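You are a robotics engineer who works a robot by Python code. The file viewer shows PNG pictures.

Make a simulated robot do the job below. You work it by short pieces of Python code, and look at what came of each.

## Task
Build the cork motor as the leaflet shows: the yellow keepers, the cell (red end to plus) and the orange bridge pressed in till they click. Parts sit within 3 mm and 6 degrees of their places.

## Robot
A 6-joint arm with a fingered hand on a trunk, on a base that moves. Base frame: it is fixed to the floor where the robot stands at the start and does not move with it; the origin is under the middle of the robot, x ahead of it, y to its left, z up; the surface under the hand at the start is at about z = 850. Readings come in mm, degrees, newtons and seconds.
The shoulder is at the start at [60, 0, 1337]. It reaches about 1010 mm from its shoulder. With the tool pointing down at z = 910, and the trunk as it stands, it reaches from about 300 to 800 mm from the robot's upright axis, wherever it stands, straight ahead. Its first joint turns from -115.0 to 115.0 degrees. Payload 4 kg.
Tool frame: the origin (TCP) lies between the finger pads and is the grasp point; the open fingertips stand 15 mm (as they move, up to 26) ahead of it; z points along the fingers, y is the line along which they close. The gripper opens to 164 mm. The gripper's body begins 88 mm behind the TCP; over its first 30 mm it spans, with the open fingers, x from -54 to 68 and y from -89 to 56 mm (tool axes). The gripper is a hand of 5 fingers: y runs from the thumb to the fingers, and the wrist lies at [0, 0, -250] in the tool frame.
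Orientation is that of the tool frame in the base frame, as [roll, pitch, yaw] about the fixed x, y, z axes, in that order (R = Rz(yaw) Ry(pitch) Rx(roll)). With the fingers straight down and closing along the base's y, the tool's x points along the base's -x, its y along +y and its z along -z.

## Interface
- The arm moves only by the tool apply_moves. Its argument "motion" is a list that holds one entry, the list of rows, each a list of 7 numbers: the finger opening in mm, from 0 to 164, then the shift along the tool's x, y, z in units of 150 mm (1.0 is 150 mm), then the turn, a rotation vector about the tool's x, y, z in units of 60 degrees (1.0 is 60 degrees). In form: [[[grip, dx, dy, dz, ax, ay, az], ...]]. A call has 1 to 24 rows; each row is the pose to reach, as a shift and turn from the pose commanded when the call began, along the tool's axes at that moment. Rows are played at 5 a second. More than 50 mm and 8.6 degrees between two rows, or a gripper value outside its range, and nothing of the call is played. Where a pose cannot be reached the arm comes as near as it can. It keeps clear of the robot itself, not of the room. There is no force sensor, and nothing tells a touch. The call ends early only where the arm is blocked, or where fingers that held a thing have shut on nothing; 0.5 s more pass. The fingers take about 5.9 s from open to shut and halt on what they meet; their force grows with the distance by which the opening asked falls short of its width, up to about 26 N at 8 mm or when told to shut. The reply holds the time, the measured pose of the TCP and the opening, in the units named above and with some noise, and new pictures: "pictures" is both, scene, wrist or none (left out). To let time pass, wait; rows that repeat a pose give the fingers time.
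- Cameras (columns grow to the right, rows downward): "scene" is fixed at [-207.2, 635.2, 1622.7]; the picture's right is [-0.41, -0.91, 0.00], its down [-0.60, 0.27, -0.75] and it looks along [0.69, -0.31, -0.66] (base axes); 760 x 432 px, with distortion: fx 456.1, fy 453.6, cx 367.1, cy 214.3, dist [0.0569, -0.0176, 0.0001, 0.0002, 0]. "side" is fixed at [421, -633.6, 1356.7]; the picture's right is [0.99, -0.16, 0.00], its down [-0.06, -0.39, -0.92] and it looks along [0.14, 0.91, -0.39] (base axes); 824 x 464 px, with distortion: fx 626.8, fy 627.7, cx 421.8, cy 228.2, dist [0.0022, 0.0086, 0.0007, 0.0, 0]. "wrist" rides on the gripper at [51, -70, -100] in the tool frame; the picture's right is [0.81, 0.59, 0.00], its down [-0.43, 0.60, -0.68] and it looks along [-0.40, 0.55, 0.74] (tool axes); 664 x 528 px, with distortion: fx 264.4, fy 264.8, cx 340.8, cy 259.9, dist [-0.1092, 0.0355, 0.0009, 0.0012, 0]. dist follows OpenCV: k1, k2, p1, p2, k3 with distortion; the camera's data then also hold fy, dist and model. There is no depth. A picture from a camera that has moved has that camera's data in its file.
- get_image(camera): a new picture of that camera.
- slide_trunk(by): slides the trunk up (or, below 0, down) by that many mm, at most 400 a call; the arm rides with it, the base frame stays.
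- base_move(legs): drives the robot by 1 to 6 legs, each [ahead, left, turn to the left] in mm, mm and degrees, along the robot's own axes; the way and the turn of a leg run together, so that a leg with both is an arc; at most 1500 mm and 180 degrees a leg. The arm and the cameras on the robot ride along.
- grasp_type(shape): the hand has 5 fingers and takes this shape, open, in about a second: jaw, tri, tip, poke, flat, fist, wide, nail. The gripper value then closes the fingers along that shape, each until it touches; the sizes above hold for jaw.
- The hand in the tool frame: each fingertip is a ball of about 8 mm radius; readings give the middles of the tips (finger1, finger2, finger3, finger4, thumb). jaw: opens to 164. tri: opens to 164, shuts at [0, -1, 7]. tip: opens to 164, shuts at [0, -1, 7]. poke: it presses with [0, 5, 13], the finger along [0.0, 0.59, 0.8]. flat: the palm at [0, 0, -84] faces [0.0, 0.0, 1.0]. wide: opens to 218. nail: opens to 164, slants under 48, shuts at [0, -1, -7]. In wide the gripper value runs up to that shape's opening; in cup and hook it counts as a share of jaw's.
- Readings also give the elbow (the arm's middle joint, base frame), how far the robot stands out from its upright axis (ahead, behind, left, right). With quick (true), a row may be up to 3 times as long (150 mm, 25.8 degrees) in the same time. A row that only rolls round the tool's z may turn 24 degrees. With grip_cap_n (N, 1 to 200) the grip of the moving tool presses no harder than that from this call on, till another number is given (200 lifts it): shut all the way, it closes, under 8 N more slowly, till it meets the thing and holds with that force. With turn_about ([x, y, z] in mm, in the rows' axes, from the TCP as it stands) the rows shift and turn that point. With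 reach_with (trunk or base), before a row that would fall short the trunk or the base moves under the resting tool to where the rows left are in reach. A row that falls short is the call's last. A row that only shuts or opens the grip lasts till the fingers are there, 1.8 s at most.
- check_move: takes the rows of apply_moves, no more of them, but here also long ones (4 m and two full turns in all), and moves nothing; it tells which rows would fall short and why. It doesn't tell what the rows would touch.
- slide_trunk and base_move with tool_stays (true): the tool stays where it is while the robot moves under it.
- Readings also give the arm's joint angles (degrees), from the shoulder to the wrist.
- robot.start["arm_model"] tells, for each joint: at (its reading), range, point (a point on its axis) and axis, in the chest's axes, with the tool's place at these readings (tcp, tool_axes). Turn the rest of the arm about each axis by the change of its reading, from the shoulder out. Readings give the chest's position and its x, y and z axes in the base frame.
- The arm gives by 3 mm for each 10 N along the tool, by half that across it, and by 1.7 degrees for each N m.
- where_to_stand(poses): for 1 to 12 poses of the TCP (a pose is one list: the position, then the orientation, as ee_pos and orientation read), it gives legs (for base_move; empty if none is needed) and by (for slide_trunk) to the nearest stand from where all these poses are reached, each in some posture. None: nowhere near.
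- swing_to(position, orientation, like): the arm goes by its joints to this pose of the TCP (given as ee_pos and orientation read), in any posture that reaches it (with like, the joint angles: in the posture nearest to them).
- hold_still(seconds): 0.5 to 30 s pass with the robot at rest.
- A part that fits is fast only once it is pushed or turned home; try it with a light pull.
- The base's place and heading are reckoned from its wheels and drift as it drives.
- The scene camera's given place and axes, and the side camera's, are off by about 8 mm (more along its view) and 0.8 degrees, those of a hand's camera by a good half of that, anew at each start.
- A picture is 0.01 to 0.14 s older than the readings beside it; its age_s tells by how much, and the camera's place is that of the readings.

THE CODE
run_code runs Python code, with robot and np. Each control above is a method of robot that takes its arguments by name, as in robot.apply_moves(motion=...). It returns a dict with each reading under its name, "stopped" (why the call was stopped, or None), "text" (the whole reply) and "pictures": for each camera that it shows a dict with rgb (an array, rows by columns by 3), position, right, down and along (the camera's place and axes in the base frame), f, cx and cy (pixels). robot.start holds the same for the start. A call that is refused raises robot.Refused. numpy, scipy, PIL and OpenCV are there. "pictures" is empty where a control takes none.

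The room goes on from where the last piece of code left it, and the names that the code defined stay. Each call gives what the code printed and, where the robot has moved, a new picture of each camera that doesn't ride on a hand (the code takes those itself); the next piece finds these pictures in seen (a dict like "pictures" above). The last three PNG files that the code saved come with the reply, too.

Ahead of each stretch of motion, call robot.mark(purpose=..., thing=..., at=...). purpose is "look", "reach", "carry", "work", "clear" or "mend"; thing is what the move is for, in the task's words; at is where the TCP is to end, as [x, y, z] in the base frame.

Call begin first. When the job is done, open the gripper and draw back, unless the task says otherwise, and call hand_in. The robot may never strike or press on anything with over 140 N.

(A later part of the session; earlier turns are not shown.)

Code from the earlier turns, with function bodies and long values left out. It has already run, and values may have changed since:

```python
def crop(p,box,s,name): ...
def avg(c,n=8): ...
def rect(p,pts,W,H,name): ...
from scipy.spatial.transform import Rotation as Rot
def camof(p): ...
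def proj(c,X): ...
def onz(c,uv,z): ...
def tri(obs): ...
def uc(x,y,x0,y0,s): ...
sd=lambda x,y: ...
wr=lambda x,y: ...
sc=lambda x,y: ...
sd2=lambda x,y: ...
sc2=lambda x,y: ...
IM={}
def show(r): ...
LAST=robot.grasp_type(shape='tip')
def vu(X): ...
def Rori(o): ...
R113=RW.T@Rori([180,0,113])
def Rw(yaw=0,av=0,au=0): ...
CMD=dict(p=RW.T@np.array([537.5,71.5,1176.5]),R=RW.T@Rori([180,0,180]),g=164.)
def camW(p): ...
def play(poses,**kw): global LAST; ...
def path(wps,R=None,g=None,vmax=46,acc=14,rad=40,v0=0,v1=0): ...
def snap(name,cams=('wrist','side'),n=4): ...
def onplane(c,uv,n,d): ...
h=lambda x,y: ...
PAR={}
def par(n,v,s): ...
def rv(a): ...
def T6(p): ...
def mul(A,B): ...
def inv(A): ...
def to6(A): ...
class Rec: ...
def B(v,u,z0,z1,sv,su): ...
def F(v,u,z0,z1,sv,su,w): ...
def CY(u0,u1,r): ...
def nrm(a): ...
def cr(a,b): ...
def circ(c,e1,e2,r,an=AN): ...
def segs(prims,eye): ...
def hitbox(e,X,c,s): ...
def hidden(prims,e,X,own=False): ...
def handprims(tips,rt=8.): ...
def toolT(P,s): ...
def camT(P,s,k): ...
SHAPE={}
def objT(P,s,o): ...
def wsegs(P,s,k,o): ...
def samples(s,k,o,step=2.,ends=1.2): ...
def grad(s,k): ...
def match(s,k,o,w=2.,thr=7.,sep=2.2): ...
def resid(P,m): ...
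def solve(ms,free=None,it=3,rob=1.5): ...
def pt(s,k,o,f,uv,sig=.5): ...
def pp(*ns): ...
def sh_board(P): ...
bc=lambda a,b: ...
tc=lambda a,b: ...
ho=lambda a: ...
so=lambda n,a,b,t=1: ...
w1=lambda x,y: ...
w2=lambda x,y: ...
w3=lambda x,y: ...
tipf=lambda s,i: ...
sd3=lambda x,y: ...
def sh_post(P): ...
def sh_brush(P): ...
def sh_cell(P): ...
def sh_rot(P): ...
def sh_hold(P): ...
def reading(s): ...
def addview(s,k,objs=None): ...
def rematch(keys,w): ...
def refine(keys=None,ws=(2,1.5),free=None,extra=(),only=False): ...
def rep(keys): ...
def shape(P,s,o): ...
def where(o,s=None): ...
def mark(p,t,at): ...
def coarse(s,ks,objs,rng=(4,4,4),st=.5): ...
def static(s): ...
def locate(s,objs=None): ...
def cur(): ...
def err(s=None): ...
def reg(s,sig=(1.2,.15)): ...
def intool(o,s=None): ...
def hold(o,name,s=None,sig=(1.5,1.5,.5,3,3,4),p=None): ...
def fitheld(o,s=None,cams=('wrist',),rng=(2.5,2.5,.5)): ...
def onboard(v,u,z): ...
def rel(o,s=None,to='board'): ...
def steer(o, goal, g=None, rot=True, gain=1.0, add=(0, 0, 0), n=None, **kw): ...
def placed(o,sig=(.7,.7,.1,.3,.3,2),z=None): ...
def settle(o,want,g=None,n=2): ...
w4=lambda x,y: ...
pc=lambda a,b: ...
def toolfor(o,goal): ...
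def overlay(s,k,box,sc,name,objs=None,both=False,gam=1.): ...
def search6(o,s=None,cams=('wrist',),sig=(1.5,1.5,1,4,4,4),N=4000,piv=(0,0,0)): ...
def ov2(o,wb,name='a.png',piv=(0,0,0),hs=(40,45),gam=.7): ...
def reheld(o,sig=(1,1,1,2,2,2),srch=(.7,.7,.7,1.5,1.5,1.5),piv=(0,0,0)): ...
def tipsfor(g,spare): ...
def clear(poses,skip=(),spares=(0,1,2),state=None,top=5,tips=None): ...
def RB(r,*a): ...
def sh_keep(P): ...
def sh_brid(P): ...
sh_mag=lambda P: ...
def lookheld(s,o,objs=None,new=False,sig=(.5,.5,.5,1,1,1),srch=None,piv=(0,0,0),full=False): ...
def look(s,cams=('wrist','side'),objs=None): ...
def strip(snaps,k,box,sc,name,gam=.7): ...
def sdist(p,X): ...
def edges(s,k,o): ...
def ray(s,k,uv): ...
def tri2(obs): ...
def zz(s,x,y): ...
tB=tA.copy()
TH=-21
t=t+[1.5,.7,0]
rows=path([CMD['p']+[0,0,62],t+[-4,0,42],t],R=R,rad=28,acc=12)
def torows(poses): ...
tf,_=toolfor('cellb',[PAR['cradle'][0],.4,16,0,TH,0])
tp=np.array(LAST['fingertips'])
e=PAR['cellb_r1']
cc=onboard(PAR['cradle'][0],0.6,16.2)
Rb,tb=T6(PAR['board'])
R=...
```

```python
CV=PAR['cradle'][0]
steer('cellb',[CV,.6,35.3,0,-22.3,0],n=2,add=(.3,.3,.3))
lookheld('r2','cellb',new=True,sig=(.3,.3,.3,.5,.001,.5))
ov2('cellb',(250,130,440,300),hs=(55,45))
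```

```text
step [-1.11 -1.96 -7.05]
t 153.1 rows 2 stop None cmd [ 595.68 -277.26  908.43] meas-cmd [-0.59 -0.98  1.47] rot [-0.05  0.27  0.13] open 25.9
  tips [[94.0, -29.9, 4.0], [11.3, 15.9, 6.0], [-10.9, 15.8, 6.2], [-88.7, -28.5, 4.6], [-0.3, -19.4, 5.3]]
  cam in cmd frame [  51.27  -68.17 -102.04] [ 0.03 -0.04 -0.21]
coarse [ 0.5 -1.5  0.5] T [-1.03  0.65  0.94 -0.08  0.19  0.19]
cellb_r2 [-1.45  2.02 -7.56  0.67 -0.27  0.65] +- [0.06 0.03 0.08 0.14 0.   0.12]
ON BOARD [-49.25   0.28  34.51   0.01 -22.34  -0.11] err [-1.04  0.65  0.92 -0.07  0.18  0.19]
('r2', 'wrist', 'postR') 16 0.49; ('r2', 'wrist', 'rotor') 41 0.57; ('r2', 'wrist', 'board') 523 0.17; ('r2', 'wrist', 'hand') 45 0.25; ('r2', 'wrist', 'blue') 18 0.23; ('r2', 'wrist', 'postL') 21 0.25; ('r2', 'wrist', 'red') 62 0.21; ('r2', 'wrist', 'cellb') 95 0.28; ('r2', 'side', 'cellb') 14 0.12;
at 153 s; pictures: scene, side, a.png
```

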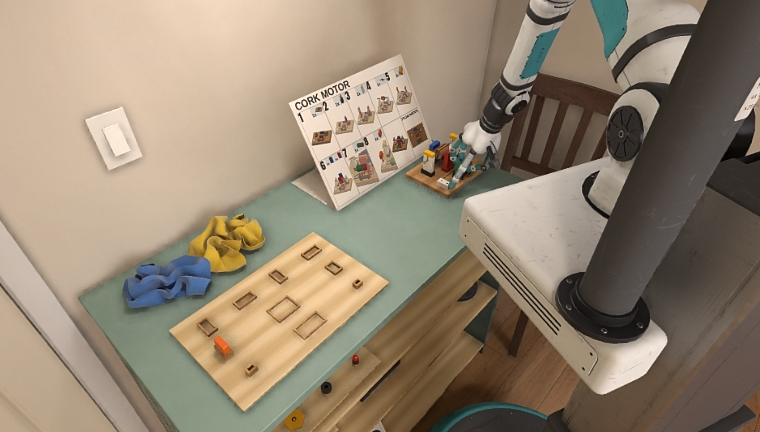

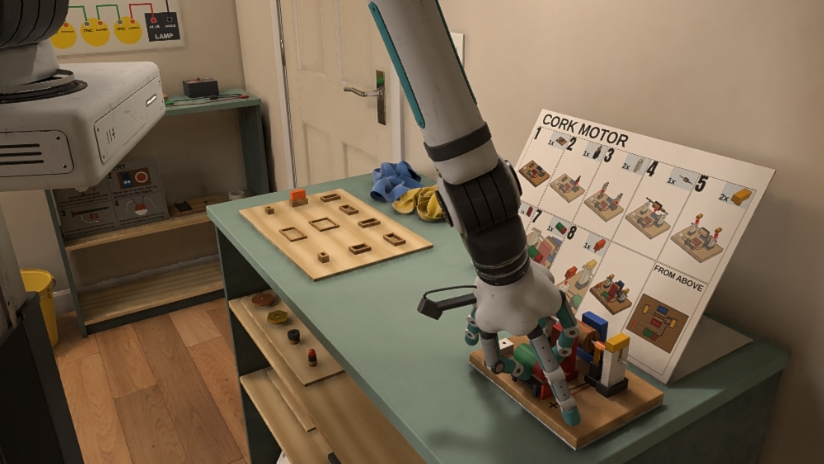

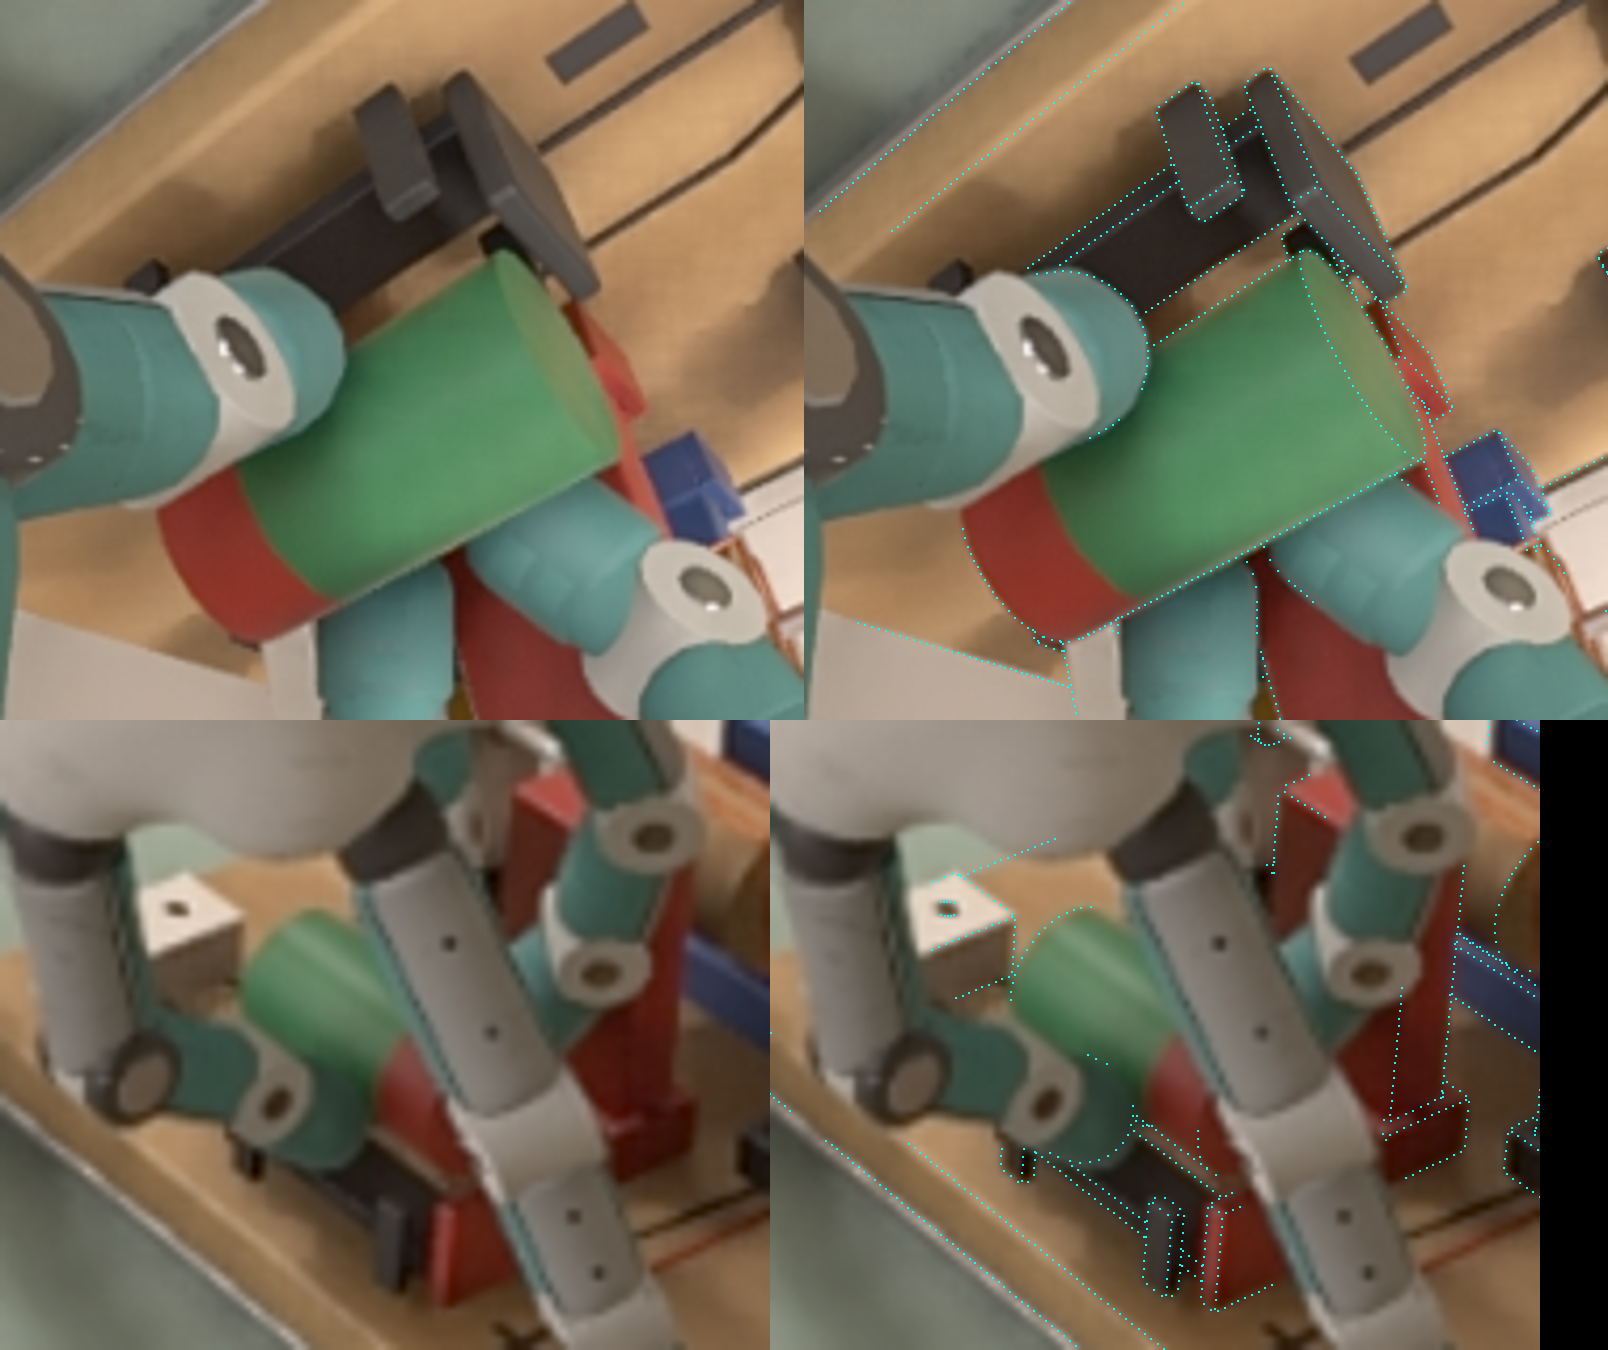

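```python
steer('cellb',[CV,.6,19.,0,-22.3,0],rot=False,n=4,add=(.2,.1,0))
lookheld('r3','cellb',new=True,sig=(.5,.5,.7,1,.001,1))
ov2('cellb',(250,130,440,300),hs=(55,45))
```

```text
step [  0.76   0.33 -15.51]
t 154.1 rows 4 stop None cmd [ 596.64 -276.83  892.92] meas-cmd [-0.21 -0.03  4.28] rot [-0.25 -0.03  0.23] open 26.4
  tips [[94.0, -29.9, 4.0], [11.1, 17.3, 6.2], [-10.2, 16.8, 5.6], [-88.7, -28.5, 4.6], [0.1, -19.0, 6.2]]
  cam in cmd frame [  50.69  -68.3  -105.56] [-0.1  -0.12 -0.35]
coarse [ 2.  -0.5 -0.5] T [-1.55  0.5   4.56 -0.15  0.06  0.25]
cellb_r3 [-0.73  2.17 -6.58  0.65 -0.27  0.86] +- [0.07 0.04 0.08 0.13 0.   0.12]
ON BOARD [-48.48   0.7   23.83  -0.12 -22.46   0.16] err [-1.54  0.51  4.56 -0.15  0.06  0.25]
('r3', 'wrist', 'postR') 18 0.56; ('r3', 'wrist', 'rotor') 27 0.52; ('r3', 'wrist', 'brushb') 5 0.60; ('r3', 'wrist', 'board') 450 0.19; ('r3', 'wrist', 'hand') 40 0.26; ('r3', 'wrist', 'blue') 10 0.20; ('r3', 'wrist', 'postL') 13 0.36; ('r3', 'wrist', 'red') 65 0.30; ('r3', 'wrist', 'cellb') 89 0.14; ('r3', 'side', 'cellb') 13 0.24;
at 154 s; pictures: scene, side, a.png
```

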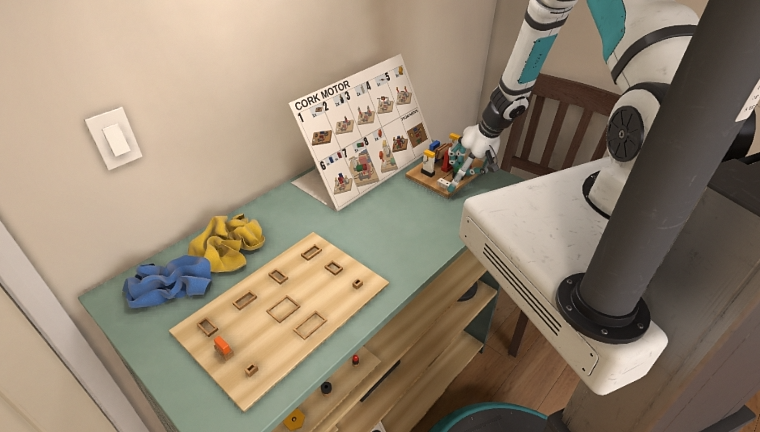

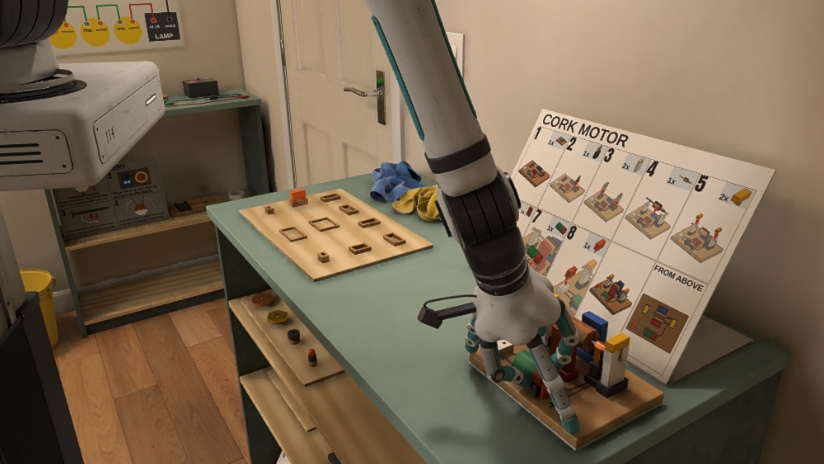

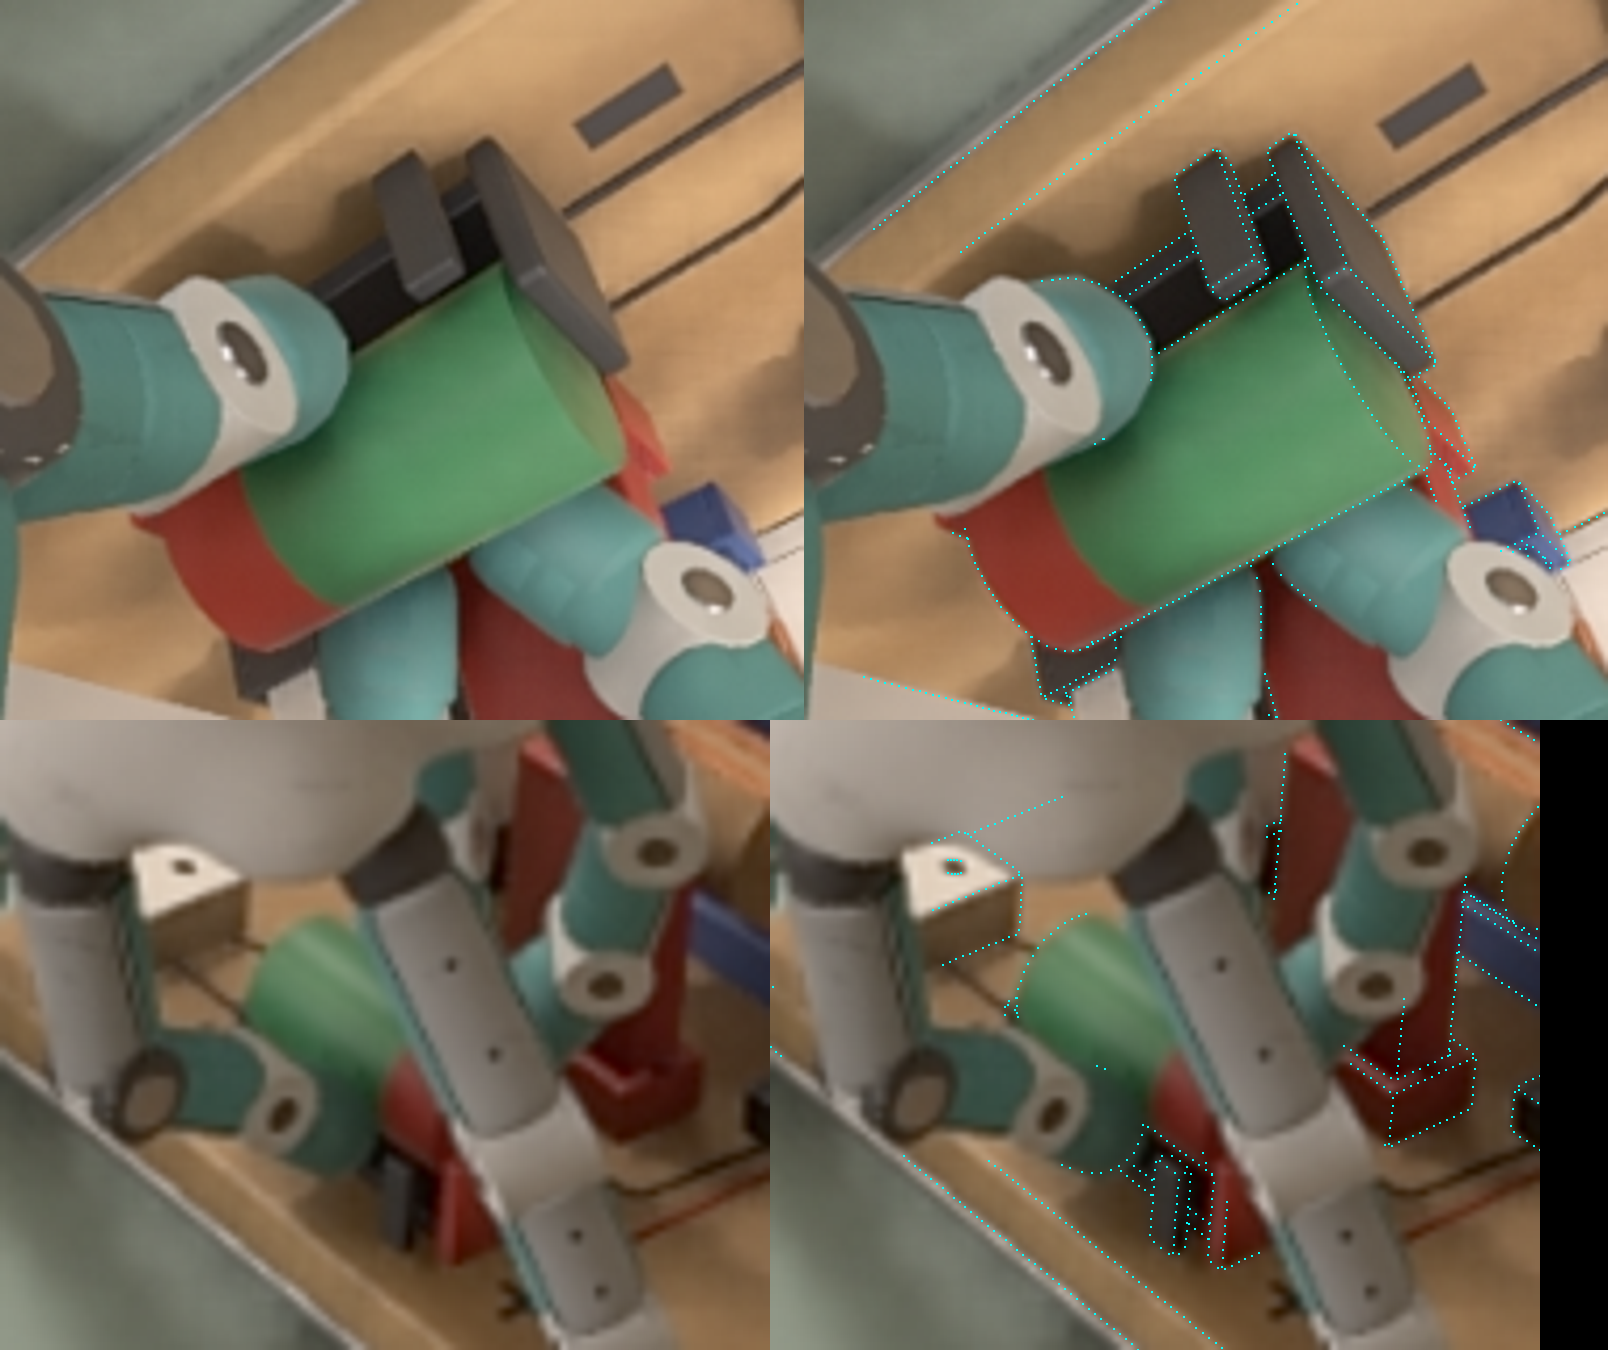

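```python
for s in ['j3','j4','j5','j6','k1','k2','k3']: print(s,np.round(rel('kR',s),2),np.round(err(s),2),IM[s]['cmd']['p'][2].round(1))
for s in ['l4','l5','m1','m2','m3']: print(s,np.round(rel('kL',s),2),np.round(err(s),2),IM[s]['cmd']['p'][2].round(1))
strip(['r1','r2','r3'],'side',(515,335,575,410),9,'a.png',gam=.55)
sc=avg('scene',6); crop(sc,(420,135,490,200),12,'b.png')
strip(['start','s1'],'scene',(285,300,335,345),16,'c.png',gam=.8) if 'scene' in IM['s1'] and 'scene' in IM['start'] else print([ (s,list(IM[s])) for s in ('start','s1')])
```

```text
j3 [ 25.91 -59.58  63.4    3.12  -1.21  -0.1 ] [-1.38 -2.18  0.16 -0.01  0.08 -0.06] 942.0
j4 [ 25.55 -60.21  61.73   1.37  -1.83   0.78] [-1.46 -3.25  3.08 -0.17 -0.01  0.01] 936.5
j5 [ 25.72 -59.46  61.47   0.19  -1.91   1.05] [-1.4  -3.07  5.28 -0.29 -0.06 -0.05] 933.9
j6 [ 25.57 -60.29  64.64  -4.56  -1.44   0.96] [-1.4  -2.84  0.47 -0.1   0.12  0.02] 942.4
k1 [ 25.69 -59.87  61.47  -3.44  -1.98   1.67] [-2.33 -1.4  -0.3  -0.32  0.25  0.28] 888.5
k2 [ 25.69 -59.87  61.47  -3.44  -1.98   1.67] [-1.96 -1.88  0.65 -0.25  0.33  0.31] 882.4
k3 [ 25.69 -59.87  61.47  -3.44  -1.98   1.67] [-1.92 -0.88  1.13 -0.14  0.22  0.3 ] 882.4
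l4 [26.04 59.89 62.07  0.6  -1.43 -0.39] [-0.91 -2.47  5.42 -0.28  0.16  0.18] 933.9
l5 [26.   61.19 63.48 -2.87 -4.35 -0.59] [-1.39 -0.78  0.23 -0.18  0.38  0.18] 941.5
m1 [26.08 60.03 61.53 -3.22 -1.84 -0.31] [-5.25  0.83 -2.93 -0.23  0.22  0.  ] 931.3
m2 [26.08 60.03 61.53 -3.22 -1.84 -0.31] [-3.93 -0.18 -1.27 -0.17  0.21  0.1 ] 925.7
m3 [26.08 60.03 61.53 -3.22 -1.84 -0.31] [-3.47 -0.86 -0.9  -0.12  0.28  0.1 ] 924.2
at 154 s; pictures: a.png, b.png, c.png
```

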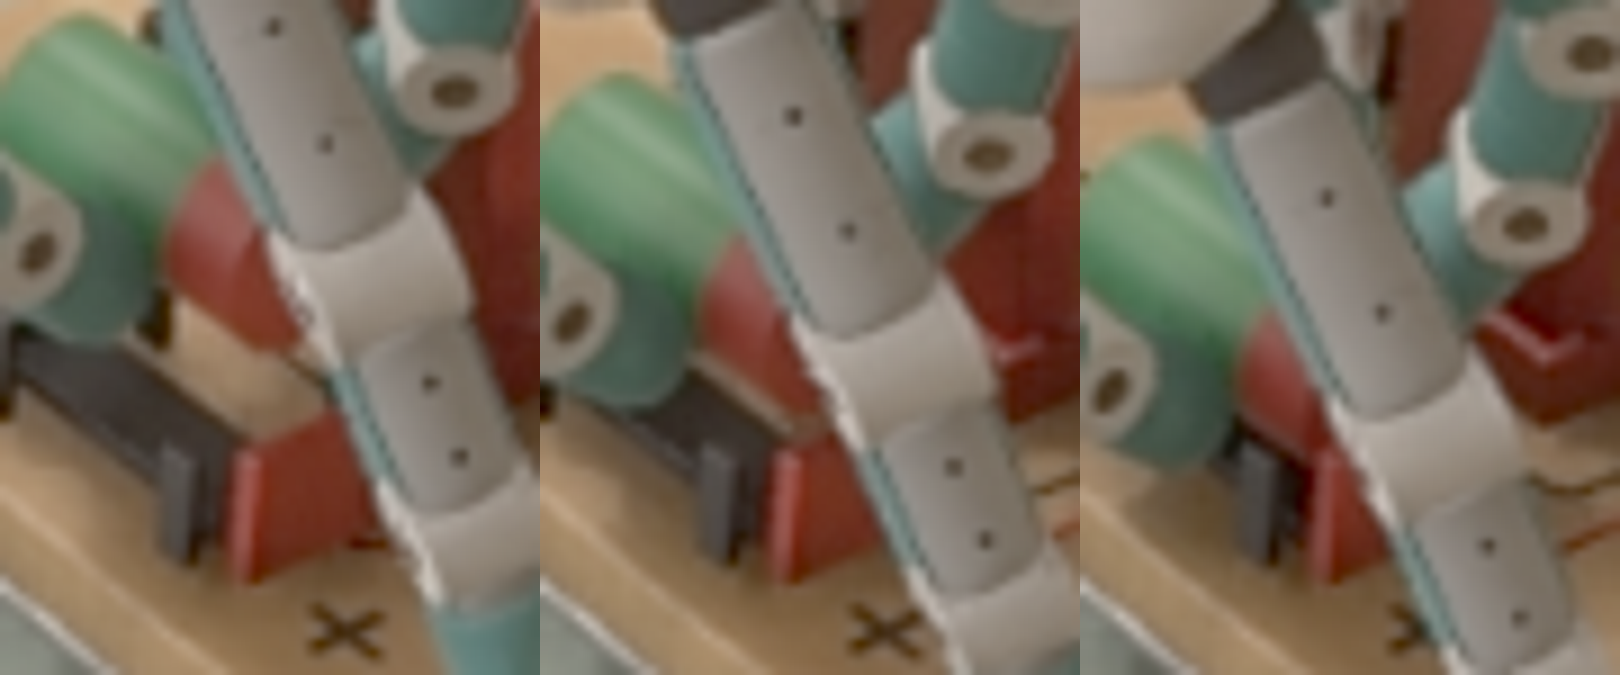

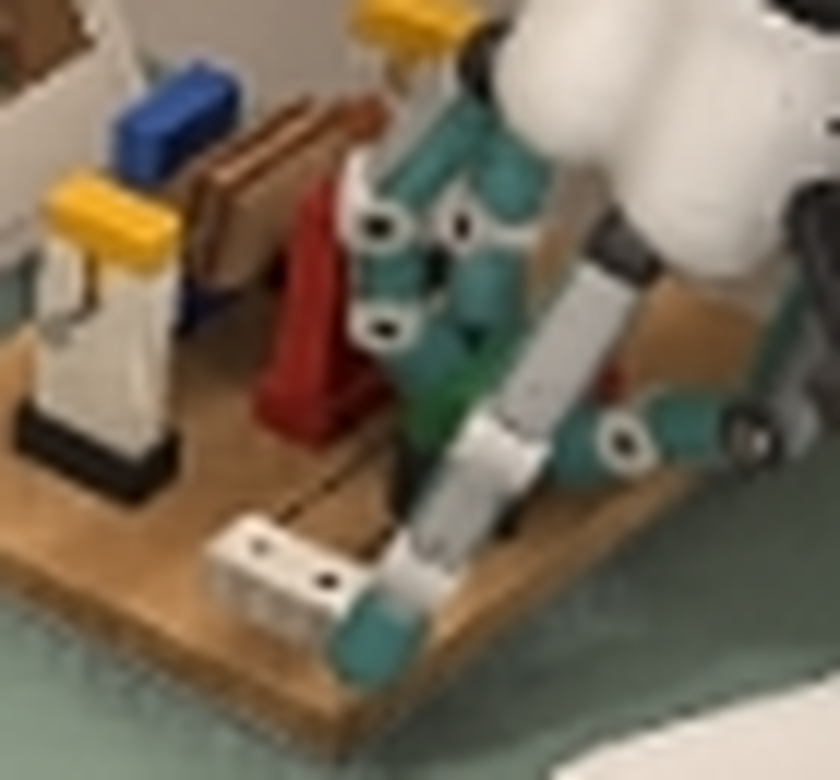

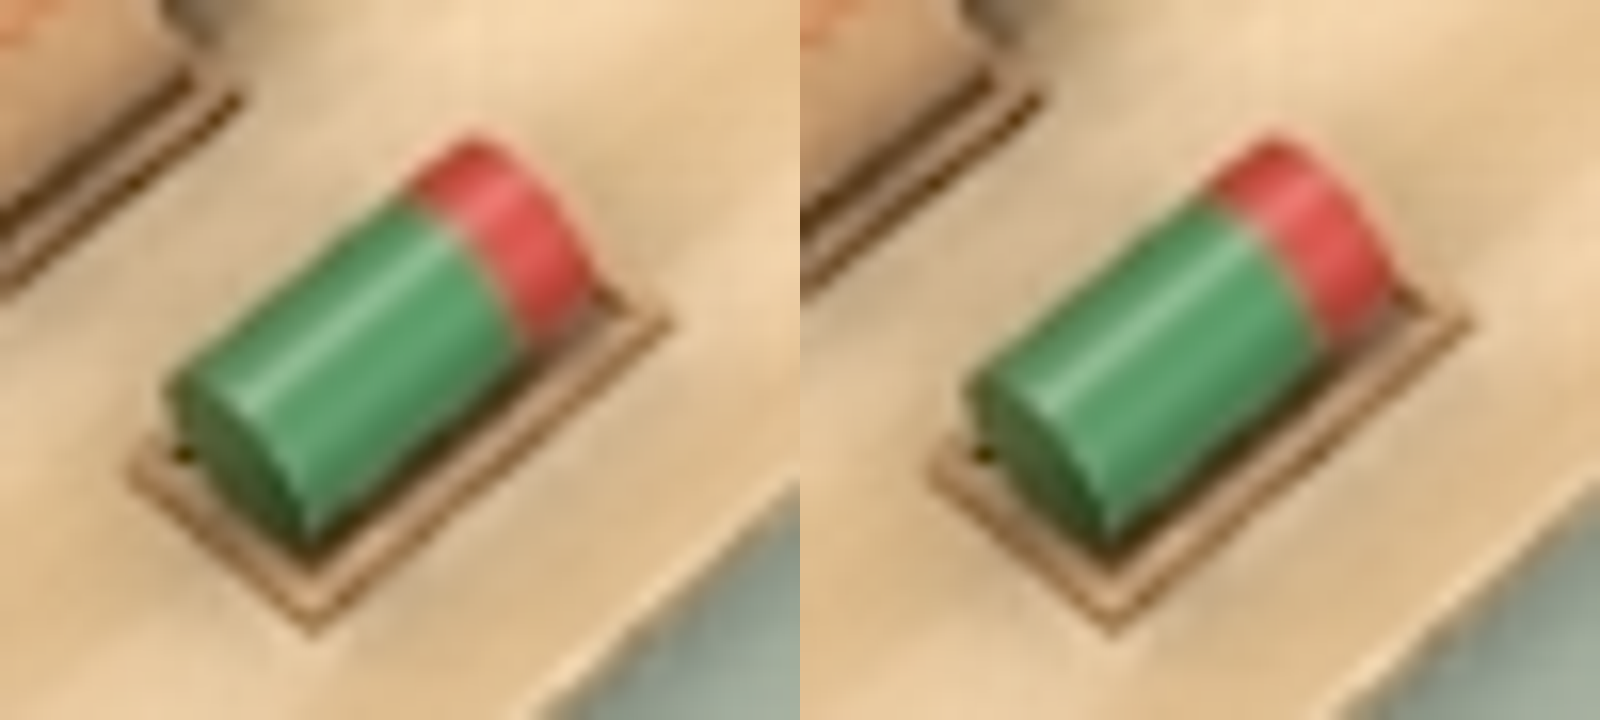

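```python
p0=CMD['p'].copy(); R=CMD['R']
mark('work','cell',p0+[0,0,-3.2])
play([(p0+[0.1,0,-.6],R,0),(p0+[.2,0,-1.8],R,0),(p0+[.4,0,-3.2],R,0)],grip_cap_n=24)
lookheld('r4','cellb',new=True,sig=(.7,.5,1,1.5,.001,1),srch=(.7,.5,1,1.5,0,1))
ov2('cellb',(250,130,440,300),hs=(55,45))
```

```text
t 155.1 rows 3 stop None cmd [ 597.04 -276.83  889.72] meas-cmd [-1.14 -0.02  3.78] rot [0.05 0.07 0.23] open 26.6
  tips [[90.3, -29.4, 4.6], [9.6, 17.1, 6.5], [-10.2, 16.8, 5.6], [-88.7, -28.5, 4.6], [-0.1, -18.7, 5.3]]
  cam in cmd frame [  49.94  -69.87 -102.74] [ 0.02 -0.04 -0.22]
coarse [ 0.5 -0.5  1. ] T [-1.79  0.33  2.95 -0.1   0.15  0.21]
search [-0.28  2.21 -6.36 -0.42 -0.28  0.67]
cellb_r4 [-0.5   2.28 -6.17 -0.14 -0.27  0.65] +- [0.07 0.05 0.09 0.13 0.   0.12]
ON BOARD [-48.29   0.64  19.46  -0.82 -22.36  -0.25] err [-1.79  0.33  2.94 -0.1   0.15  0.21]
('r4', 'wrist', 'postR') 16 0.46; ('r4', 'wrist', 'rotor') 26 0.35; ('r4', 'wrist', 'brushb') 3 0.15; ('r4', 'wrist', 'board') 420 0.19; ('r4', 'wrist', 'hand') 40 0.19; ('r4', 'wrist', 'blue') 8 0.30; ('r4', 'wrist', 'postL') 8 0.33; ('r4', 'wrist', 'red') 63 0.30; ('r4', 'wrist', 'cellb') 82 0.12; ('r4', 'side', 'cellb') 10 0.17;
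at 155 s; pictures: scene, side, a.png
```

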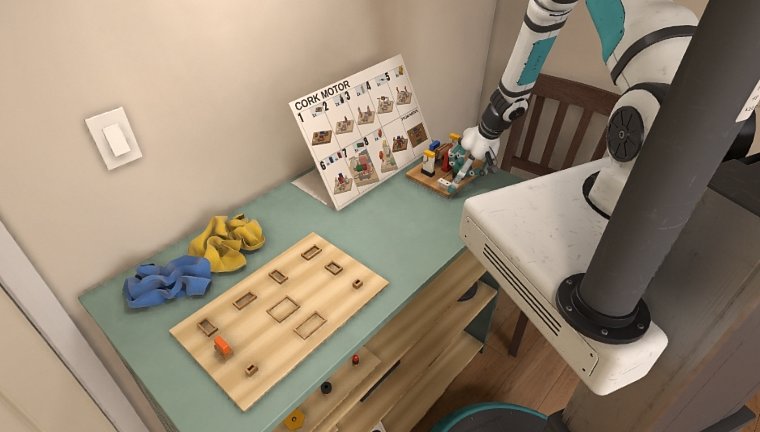

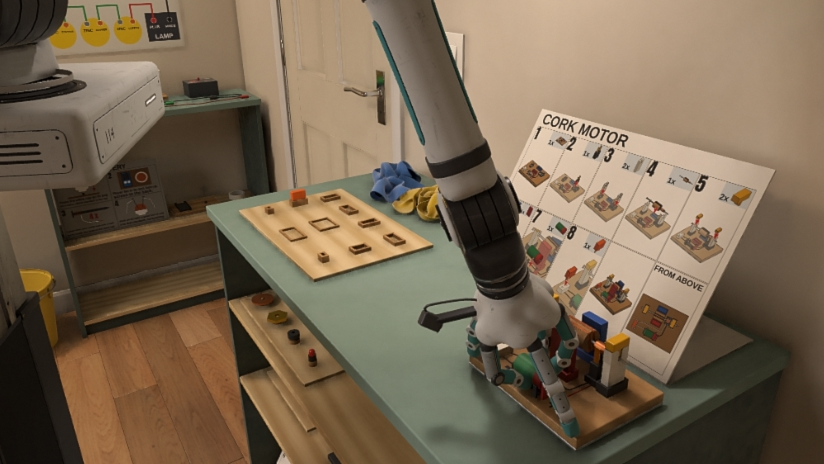

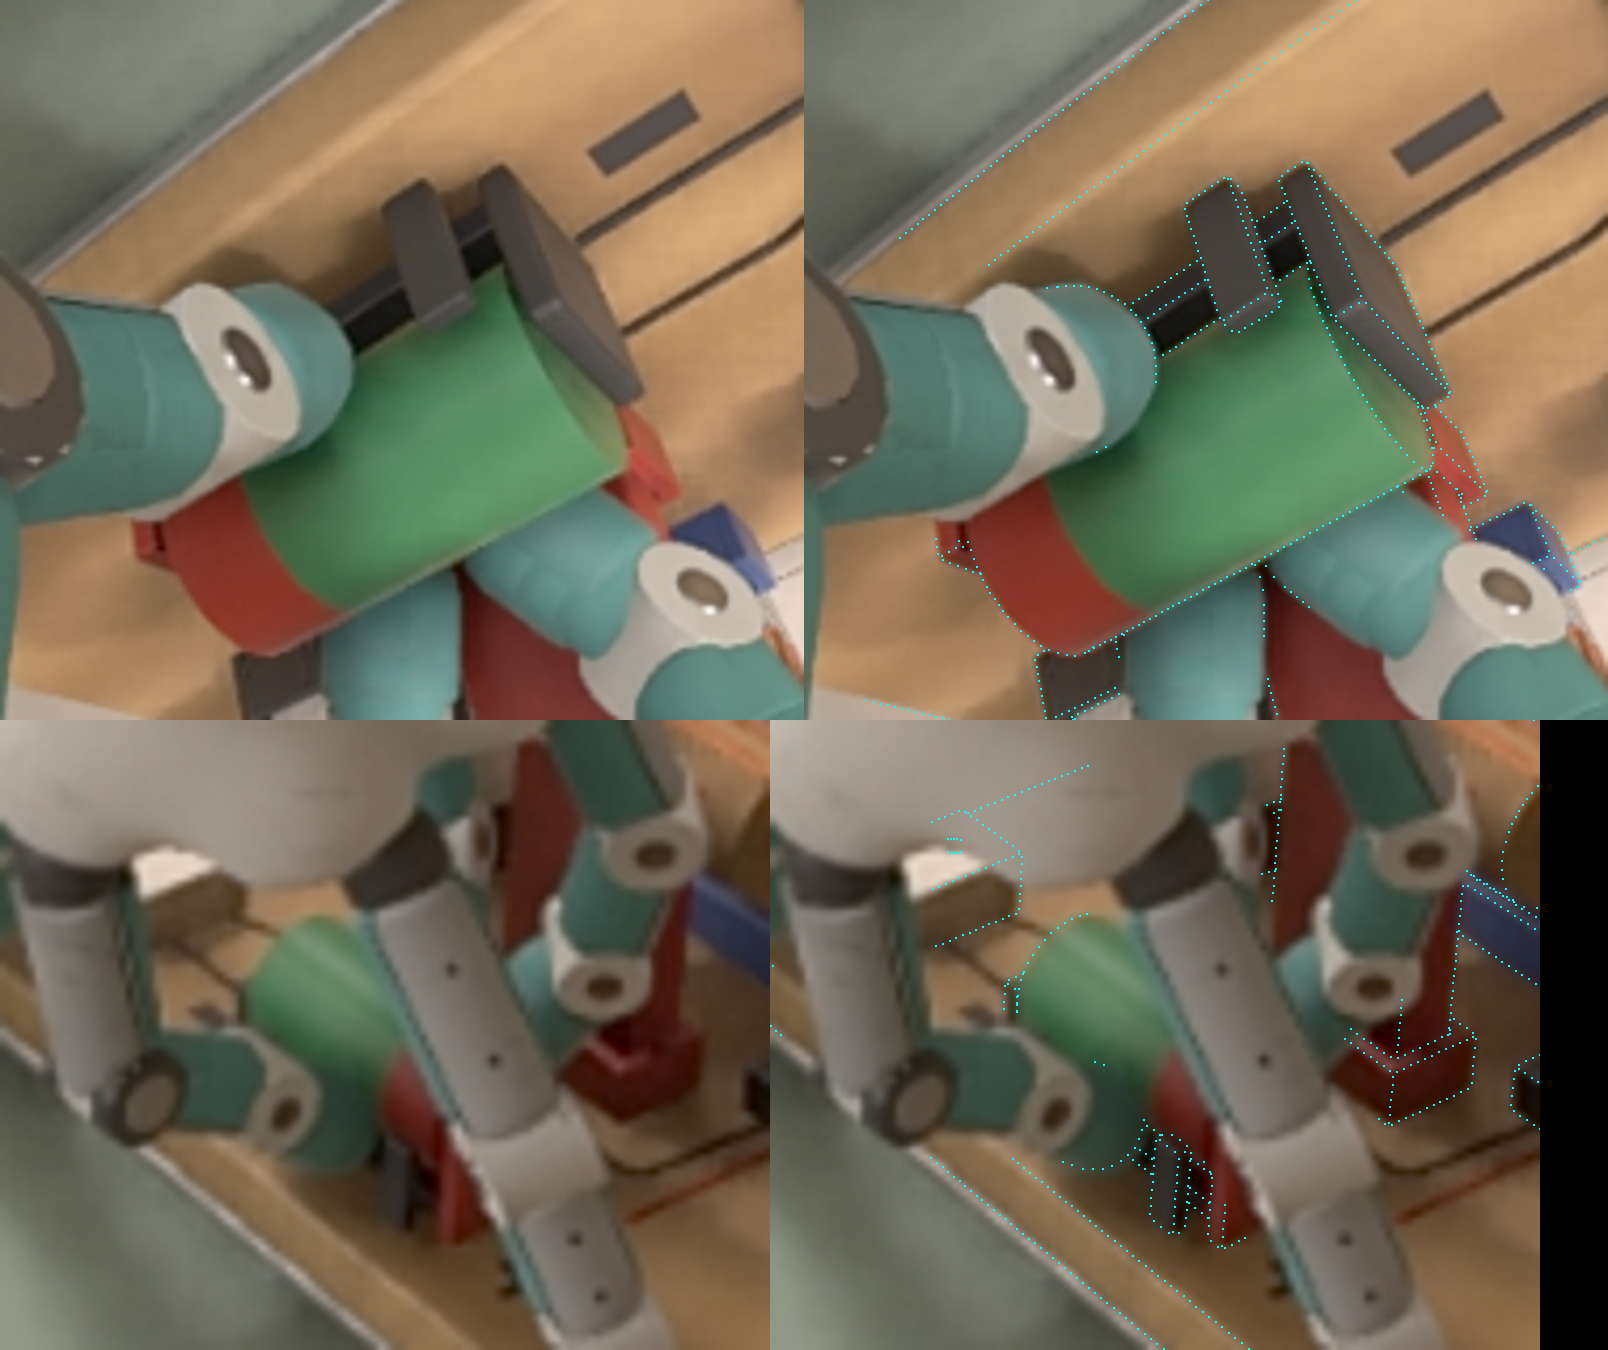

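```python
def tipgap(s=None,dz=0):
    s=s or cur(); Rb,tb=objT(PAR,s,'board'); R,p=toolT(PAR,s); X=((np.array(IM[s]['r']['fingertips'])+PAR['F_'+s].reshape(5,3))@R.T+p+[0,0,dz]-tb)@Rb
    return np.round(np.min([sdist(q,X) for q in SHAPE['board'](PAR)],axis=0)-8,1)
print(tipgap(),tipgap(dz=-3.2))
p0=CMD['p'].copy(); R=CMD['R']
mark('work','cell',p0+[0,0,-5.6])
play([(p0+[0,0,-2],R,0),(p0+[.1,0,-4],R,0),(p0+[.2,0,-5.6],R,0)])
lookheld('r5','cellb',new=True,sig=(.7,.5,1,1.5,.001,1),srch=(.7,.5,1,1.5,0,1)); print(tipgap())
ov2('cellb',(250,130,440,300),hs=(55,45))
```

```text
[1.4 3.7 2.5 3.2 4.8] [-1.8  1.6 -0.3  0.1  1.6]
t 155.9 rows 3 stop None cmd [ 597.24 -276.83  884.12] meas-cmd [-2.12  0.2   6.88] rot [-0.15 -0.13  0.13] open 26.8
  tips [[90.3, -29.4, 4.6], [9.6, 17.1, 6.5], [-9.5, 17.4, 5.9], [-88.7, -28.5, 4.6], [-0.1, -18.7, 5.3]]
  cam in cmd frame [  47.91  -69.23 -106.47] [-0.17 -0.04 -0.29]
coarse [0.  0.  0.5] T [-2.1   0.2   6.21 -0.04  0.02  0.21]
search [-0.16  2.24 -6.17 -1.41 -0.28  0.99]
cellb_r5 [-0.41  2.41 -6.1  -0.9  -0.27  0.91] +- [0.07 0.05 0.08 0.14 0.   0.13]
ON BOARD [-48.34   0.65  17.24  -1.55 -22.48  -0.16] err [-2.12  0.2   6.21 -0.03  0.02  0.2 ]
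('r5', 'wrist', 'postR') 15 0.30; ('r5', 'wrist', 'rotor') 26 0.34; ('r5', 'wrist', 'brushb') 3 0.09; ('r5', 'wrist', 'board') 416 0.23; ('r5', 'wrist', 'hand') 36 0.22; ('r5', 'wrist', 'blue') 9 0.40; ('r5', 'wrist', 'postL') 7 0.38; ('r5', 'wrist', 'red') 63 0.38; ('r5', 'wrist', 'cellb') 82 0.15; ('r5', 'side', 'cellb') 9 0.12; 
[-0.7  2.3  0.5  0.8  2.5]
at 156 s; pictures: scene, side, a.png
```

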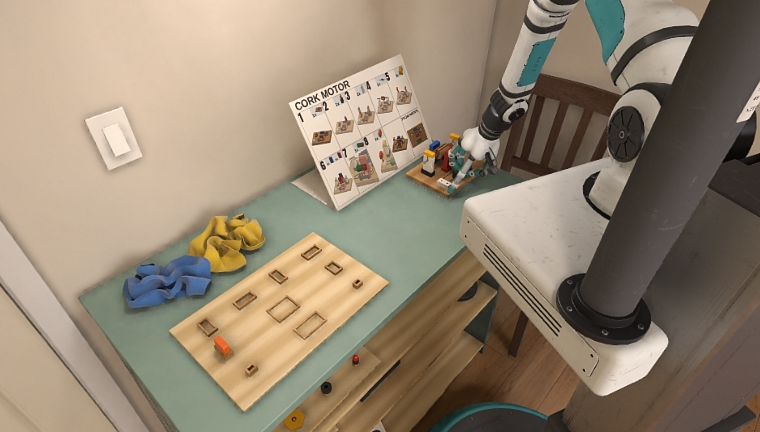

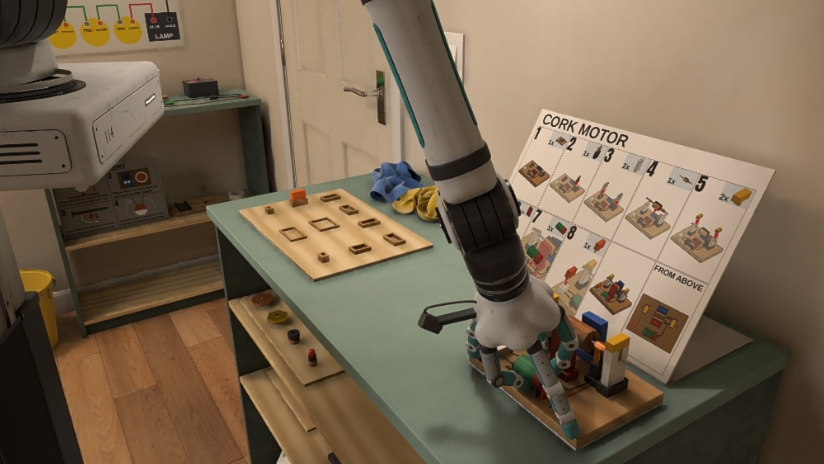

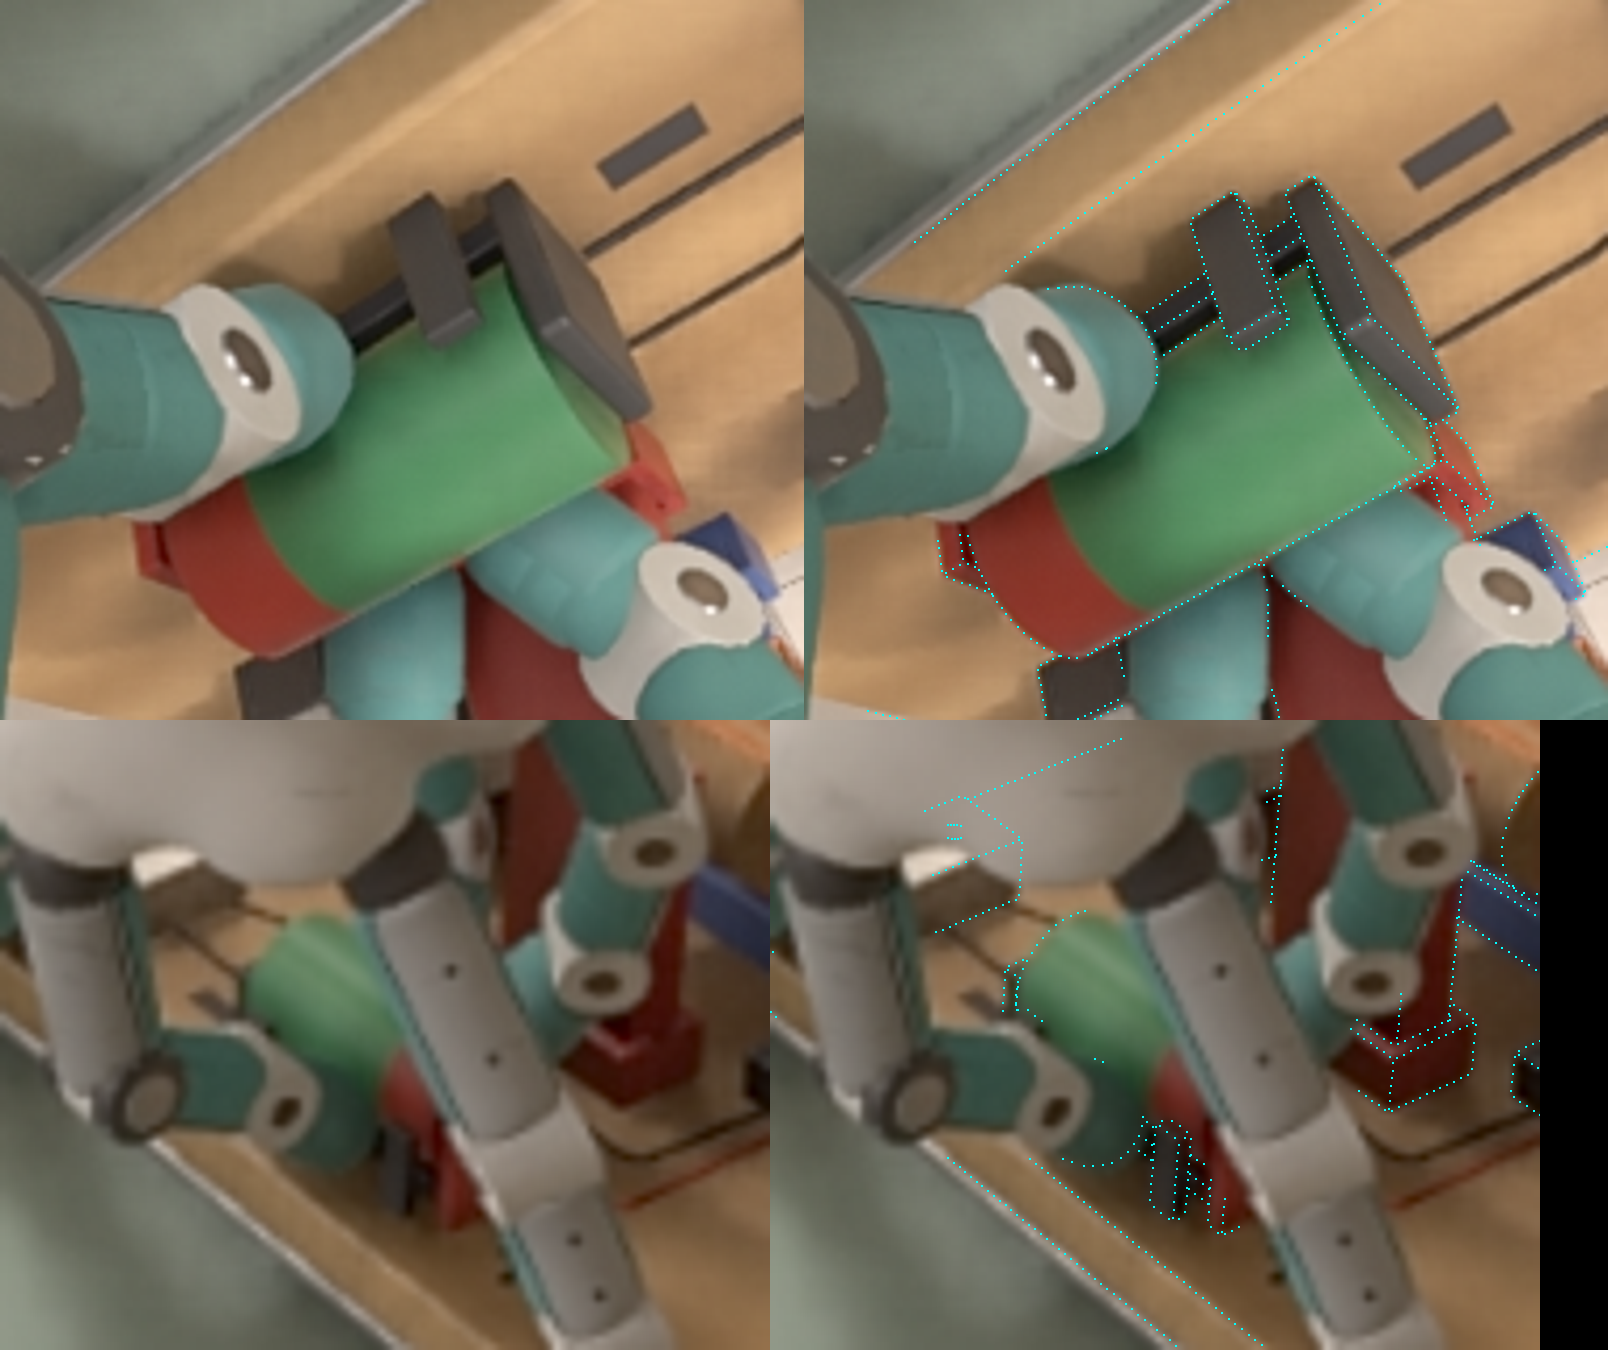

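```python
p0=CMD['p'].copy(); R=CMD['R']; R1=rv(np.array([.5,.8,0]))@R; Rh=rv(np.array([.25,.4,0]))@R
mark('work','cell',p0+[0,0,-3])
play([(p0+[.3,.1,-1.5],Rh,0),(p0+[.6,.2,-3],R1,0)])
lookheld('r6','cellb',new=True,sig=(.7,.5,1,1.5,.001,1),srch=(.7,.5,1,1.5,0,1)); print(tipgap())
ov2('cellb',(250,130,440,300),hs=(55,45))
```

```text
t 156.8 rows 2 stop None cmd [ 597.84 -276.63  881.12] meas-cmd [-2.84 -1.57  7.68] rot [-0.25  0.07  0.03] open 26.9
  tips [[90.3, -29.4, 4.6], [9.2, 16.4, 5.2], [-7.9, 17.2, 4.8], [-89.3, -27.7, 4.6], [0.0, -18.3, 5.1]]
  cam in cmd frame [  49.89  -68.38 -108.95] [-0.08 -0.1  -0.23]
coarse [ 0.  -1.5 -0.5] T [-2.73 -0.15  8.06 -0.12  0.    0.02]
search [ 0.41  2.22 -5.9  -0.62 -0.26  0.97]
cellb_r6 [ 0.05  2.47 -5.63 -0.05 -0.27  1.17] +- [0.08 0.05 0.09 0.14 0.   0.13]
ON BOARD [-48.19   0.58  16.68  -0.38 -21.71  -0.01] err [-2.75 -0.15  8.06 -0.12  0.    0.  ]
('r6', 'wrist', 'postR') 16 0.32; ('r6', 'wrist', 'rotor') 24 0.38; ('r6', 'wrist', 'brushb') 2 0.36; ('r6', 'wrist', 'board') 422 0.22; ('r6', 'wrist', 'hand') 35 0.20; ('r6', 'wrist', 'blue') 8 0.27; ('r6', 'wrist', 'postL') 5 0.37; ('r6', 'wrist', 'red') 63 0.25; ('r6', 'wrist', 'cellb') 80 0.13; ('r6', 'side', 'cellb') 10 0.15; 
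[-0.6  2.3  0.9 -0.4  1.9]
at 157 s; pictures: scene, side, a.png
```

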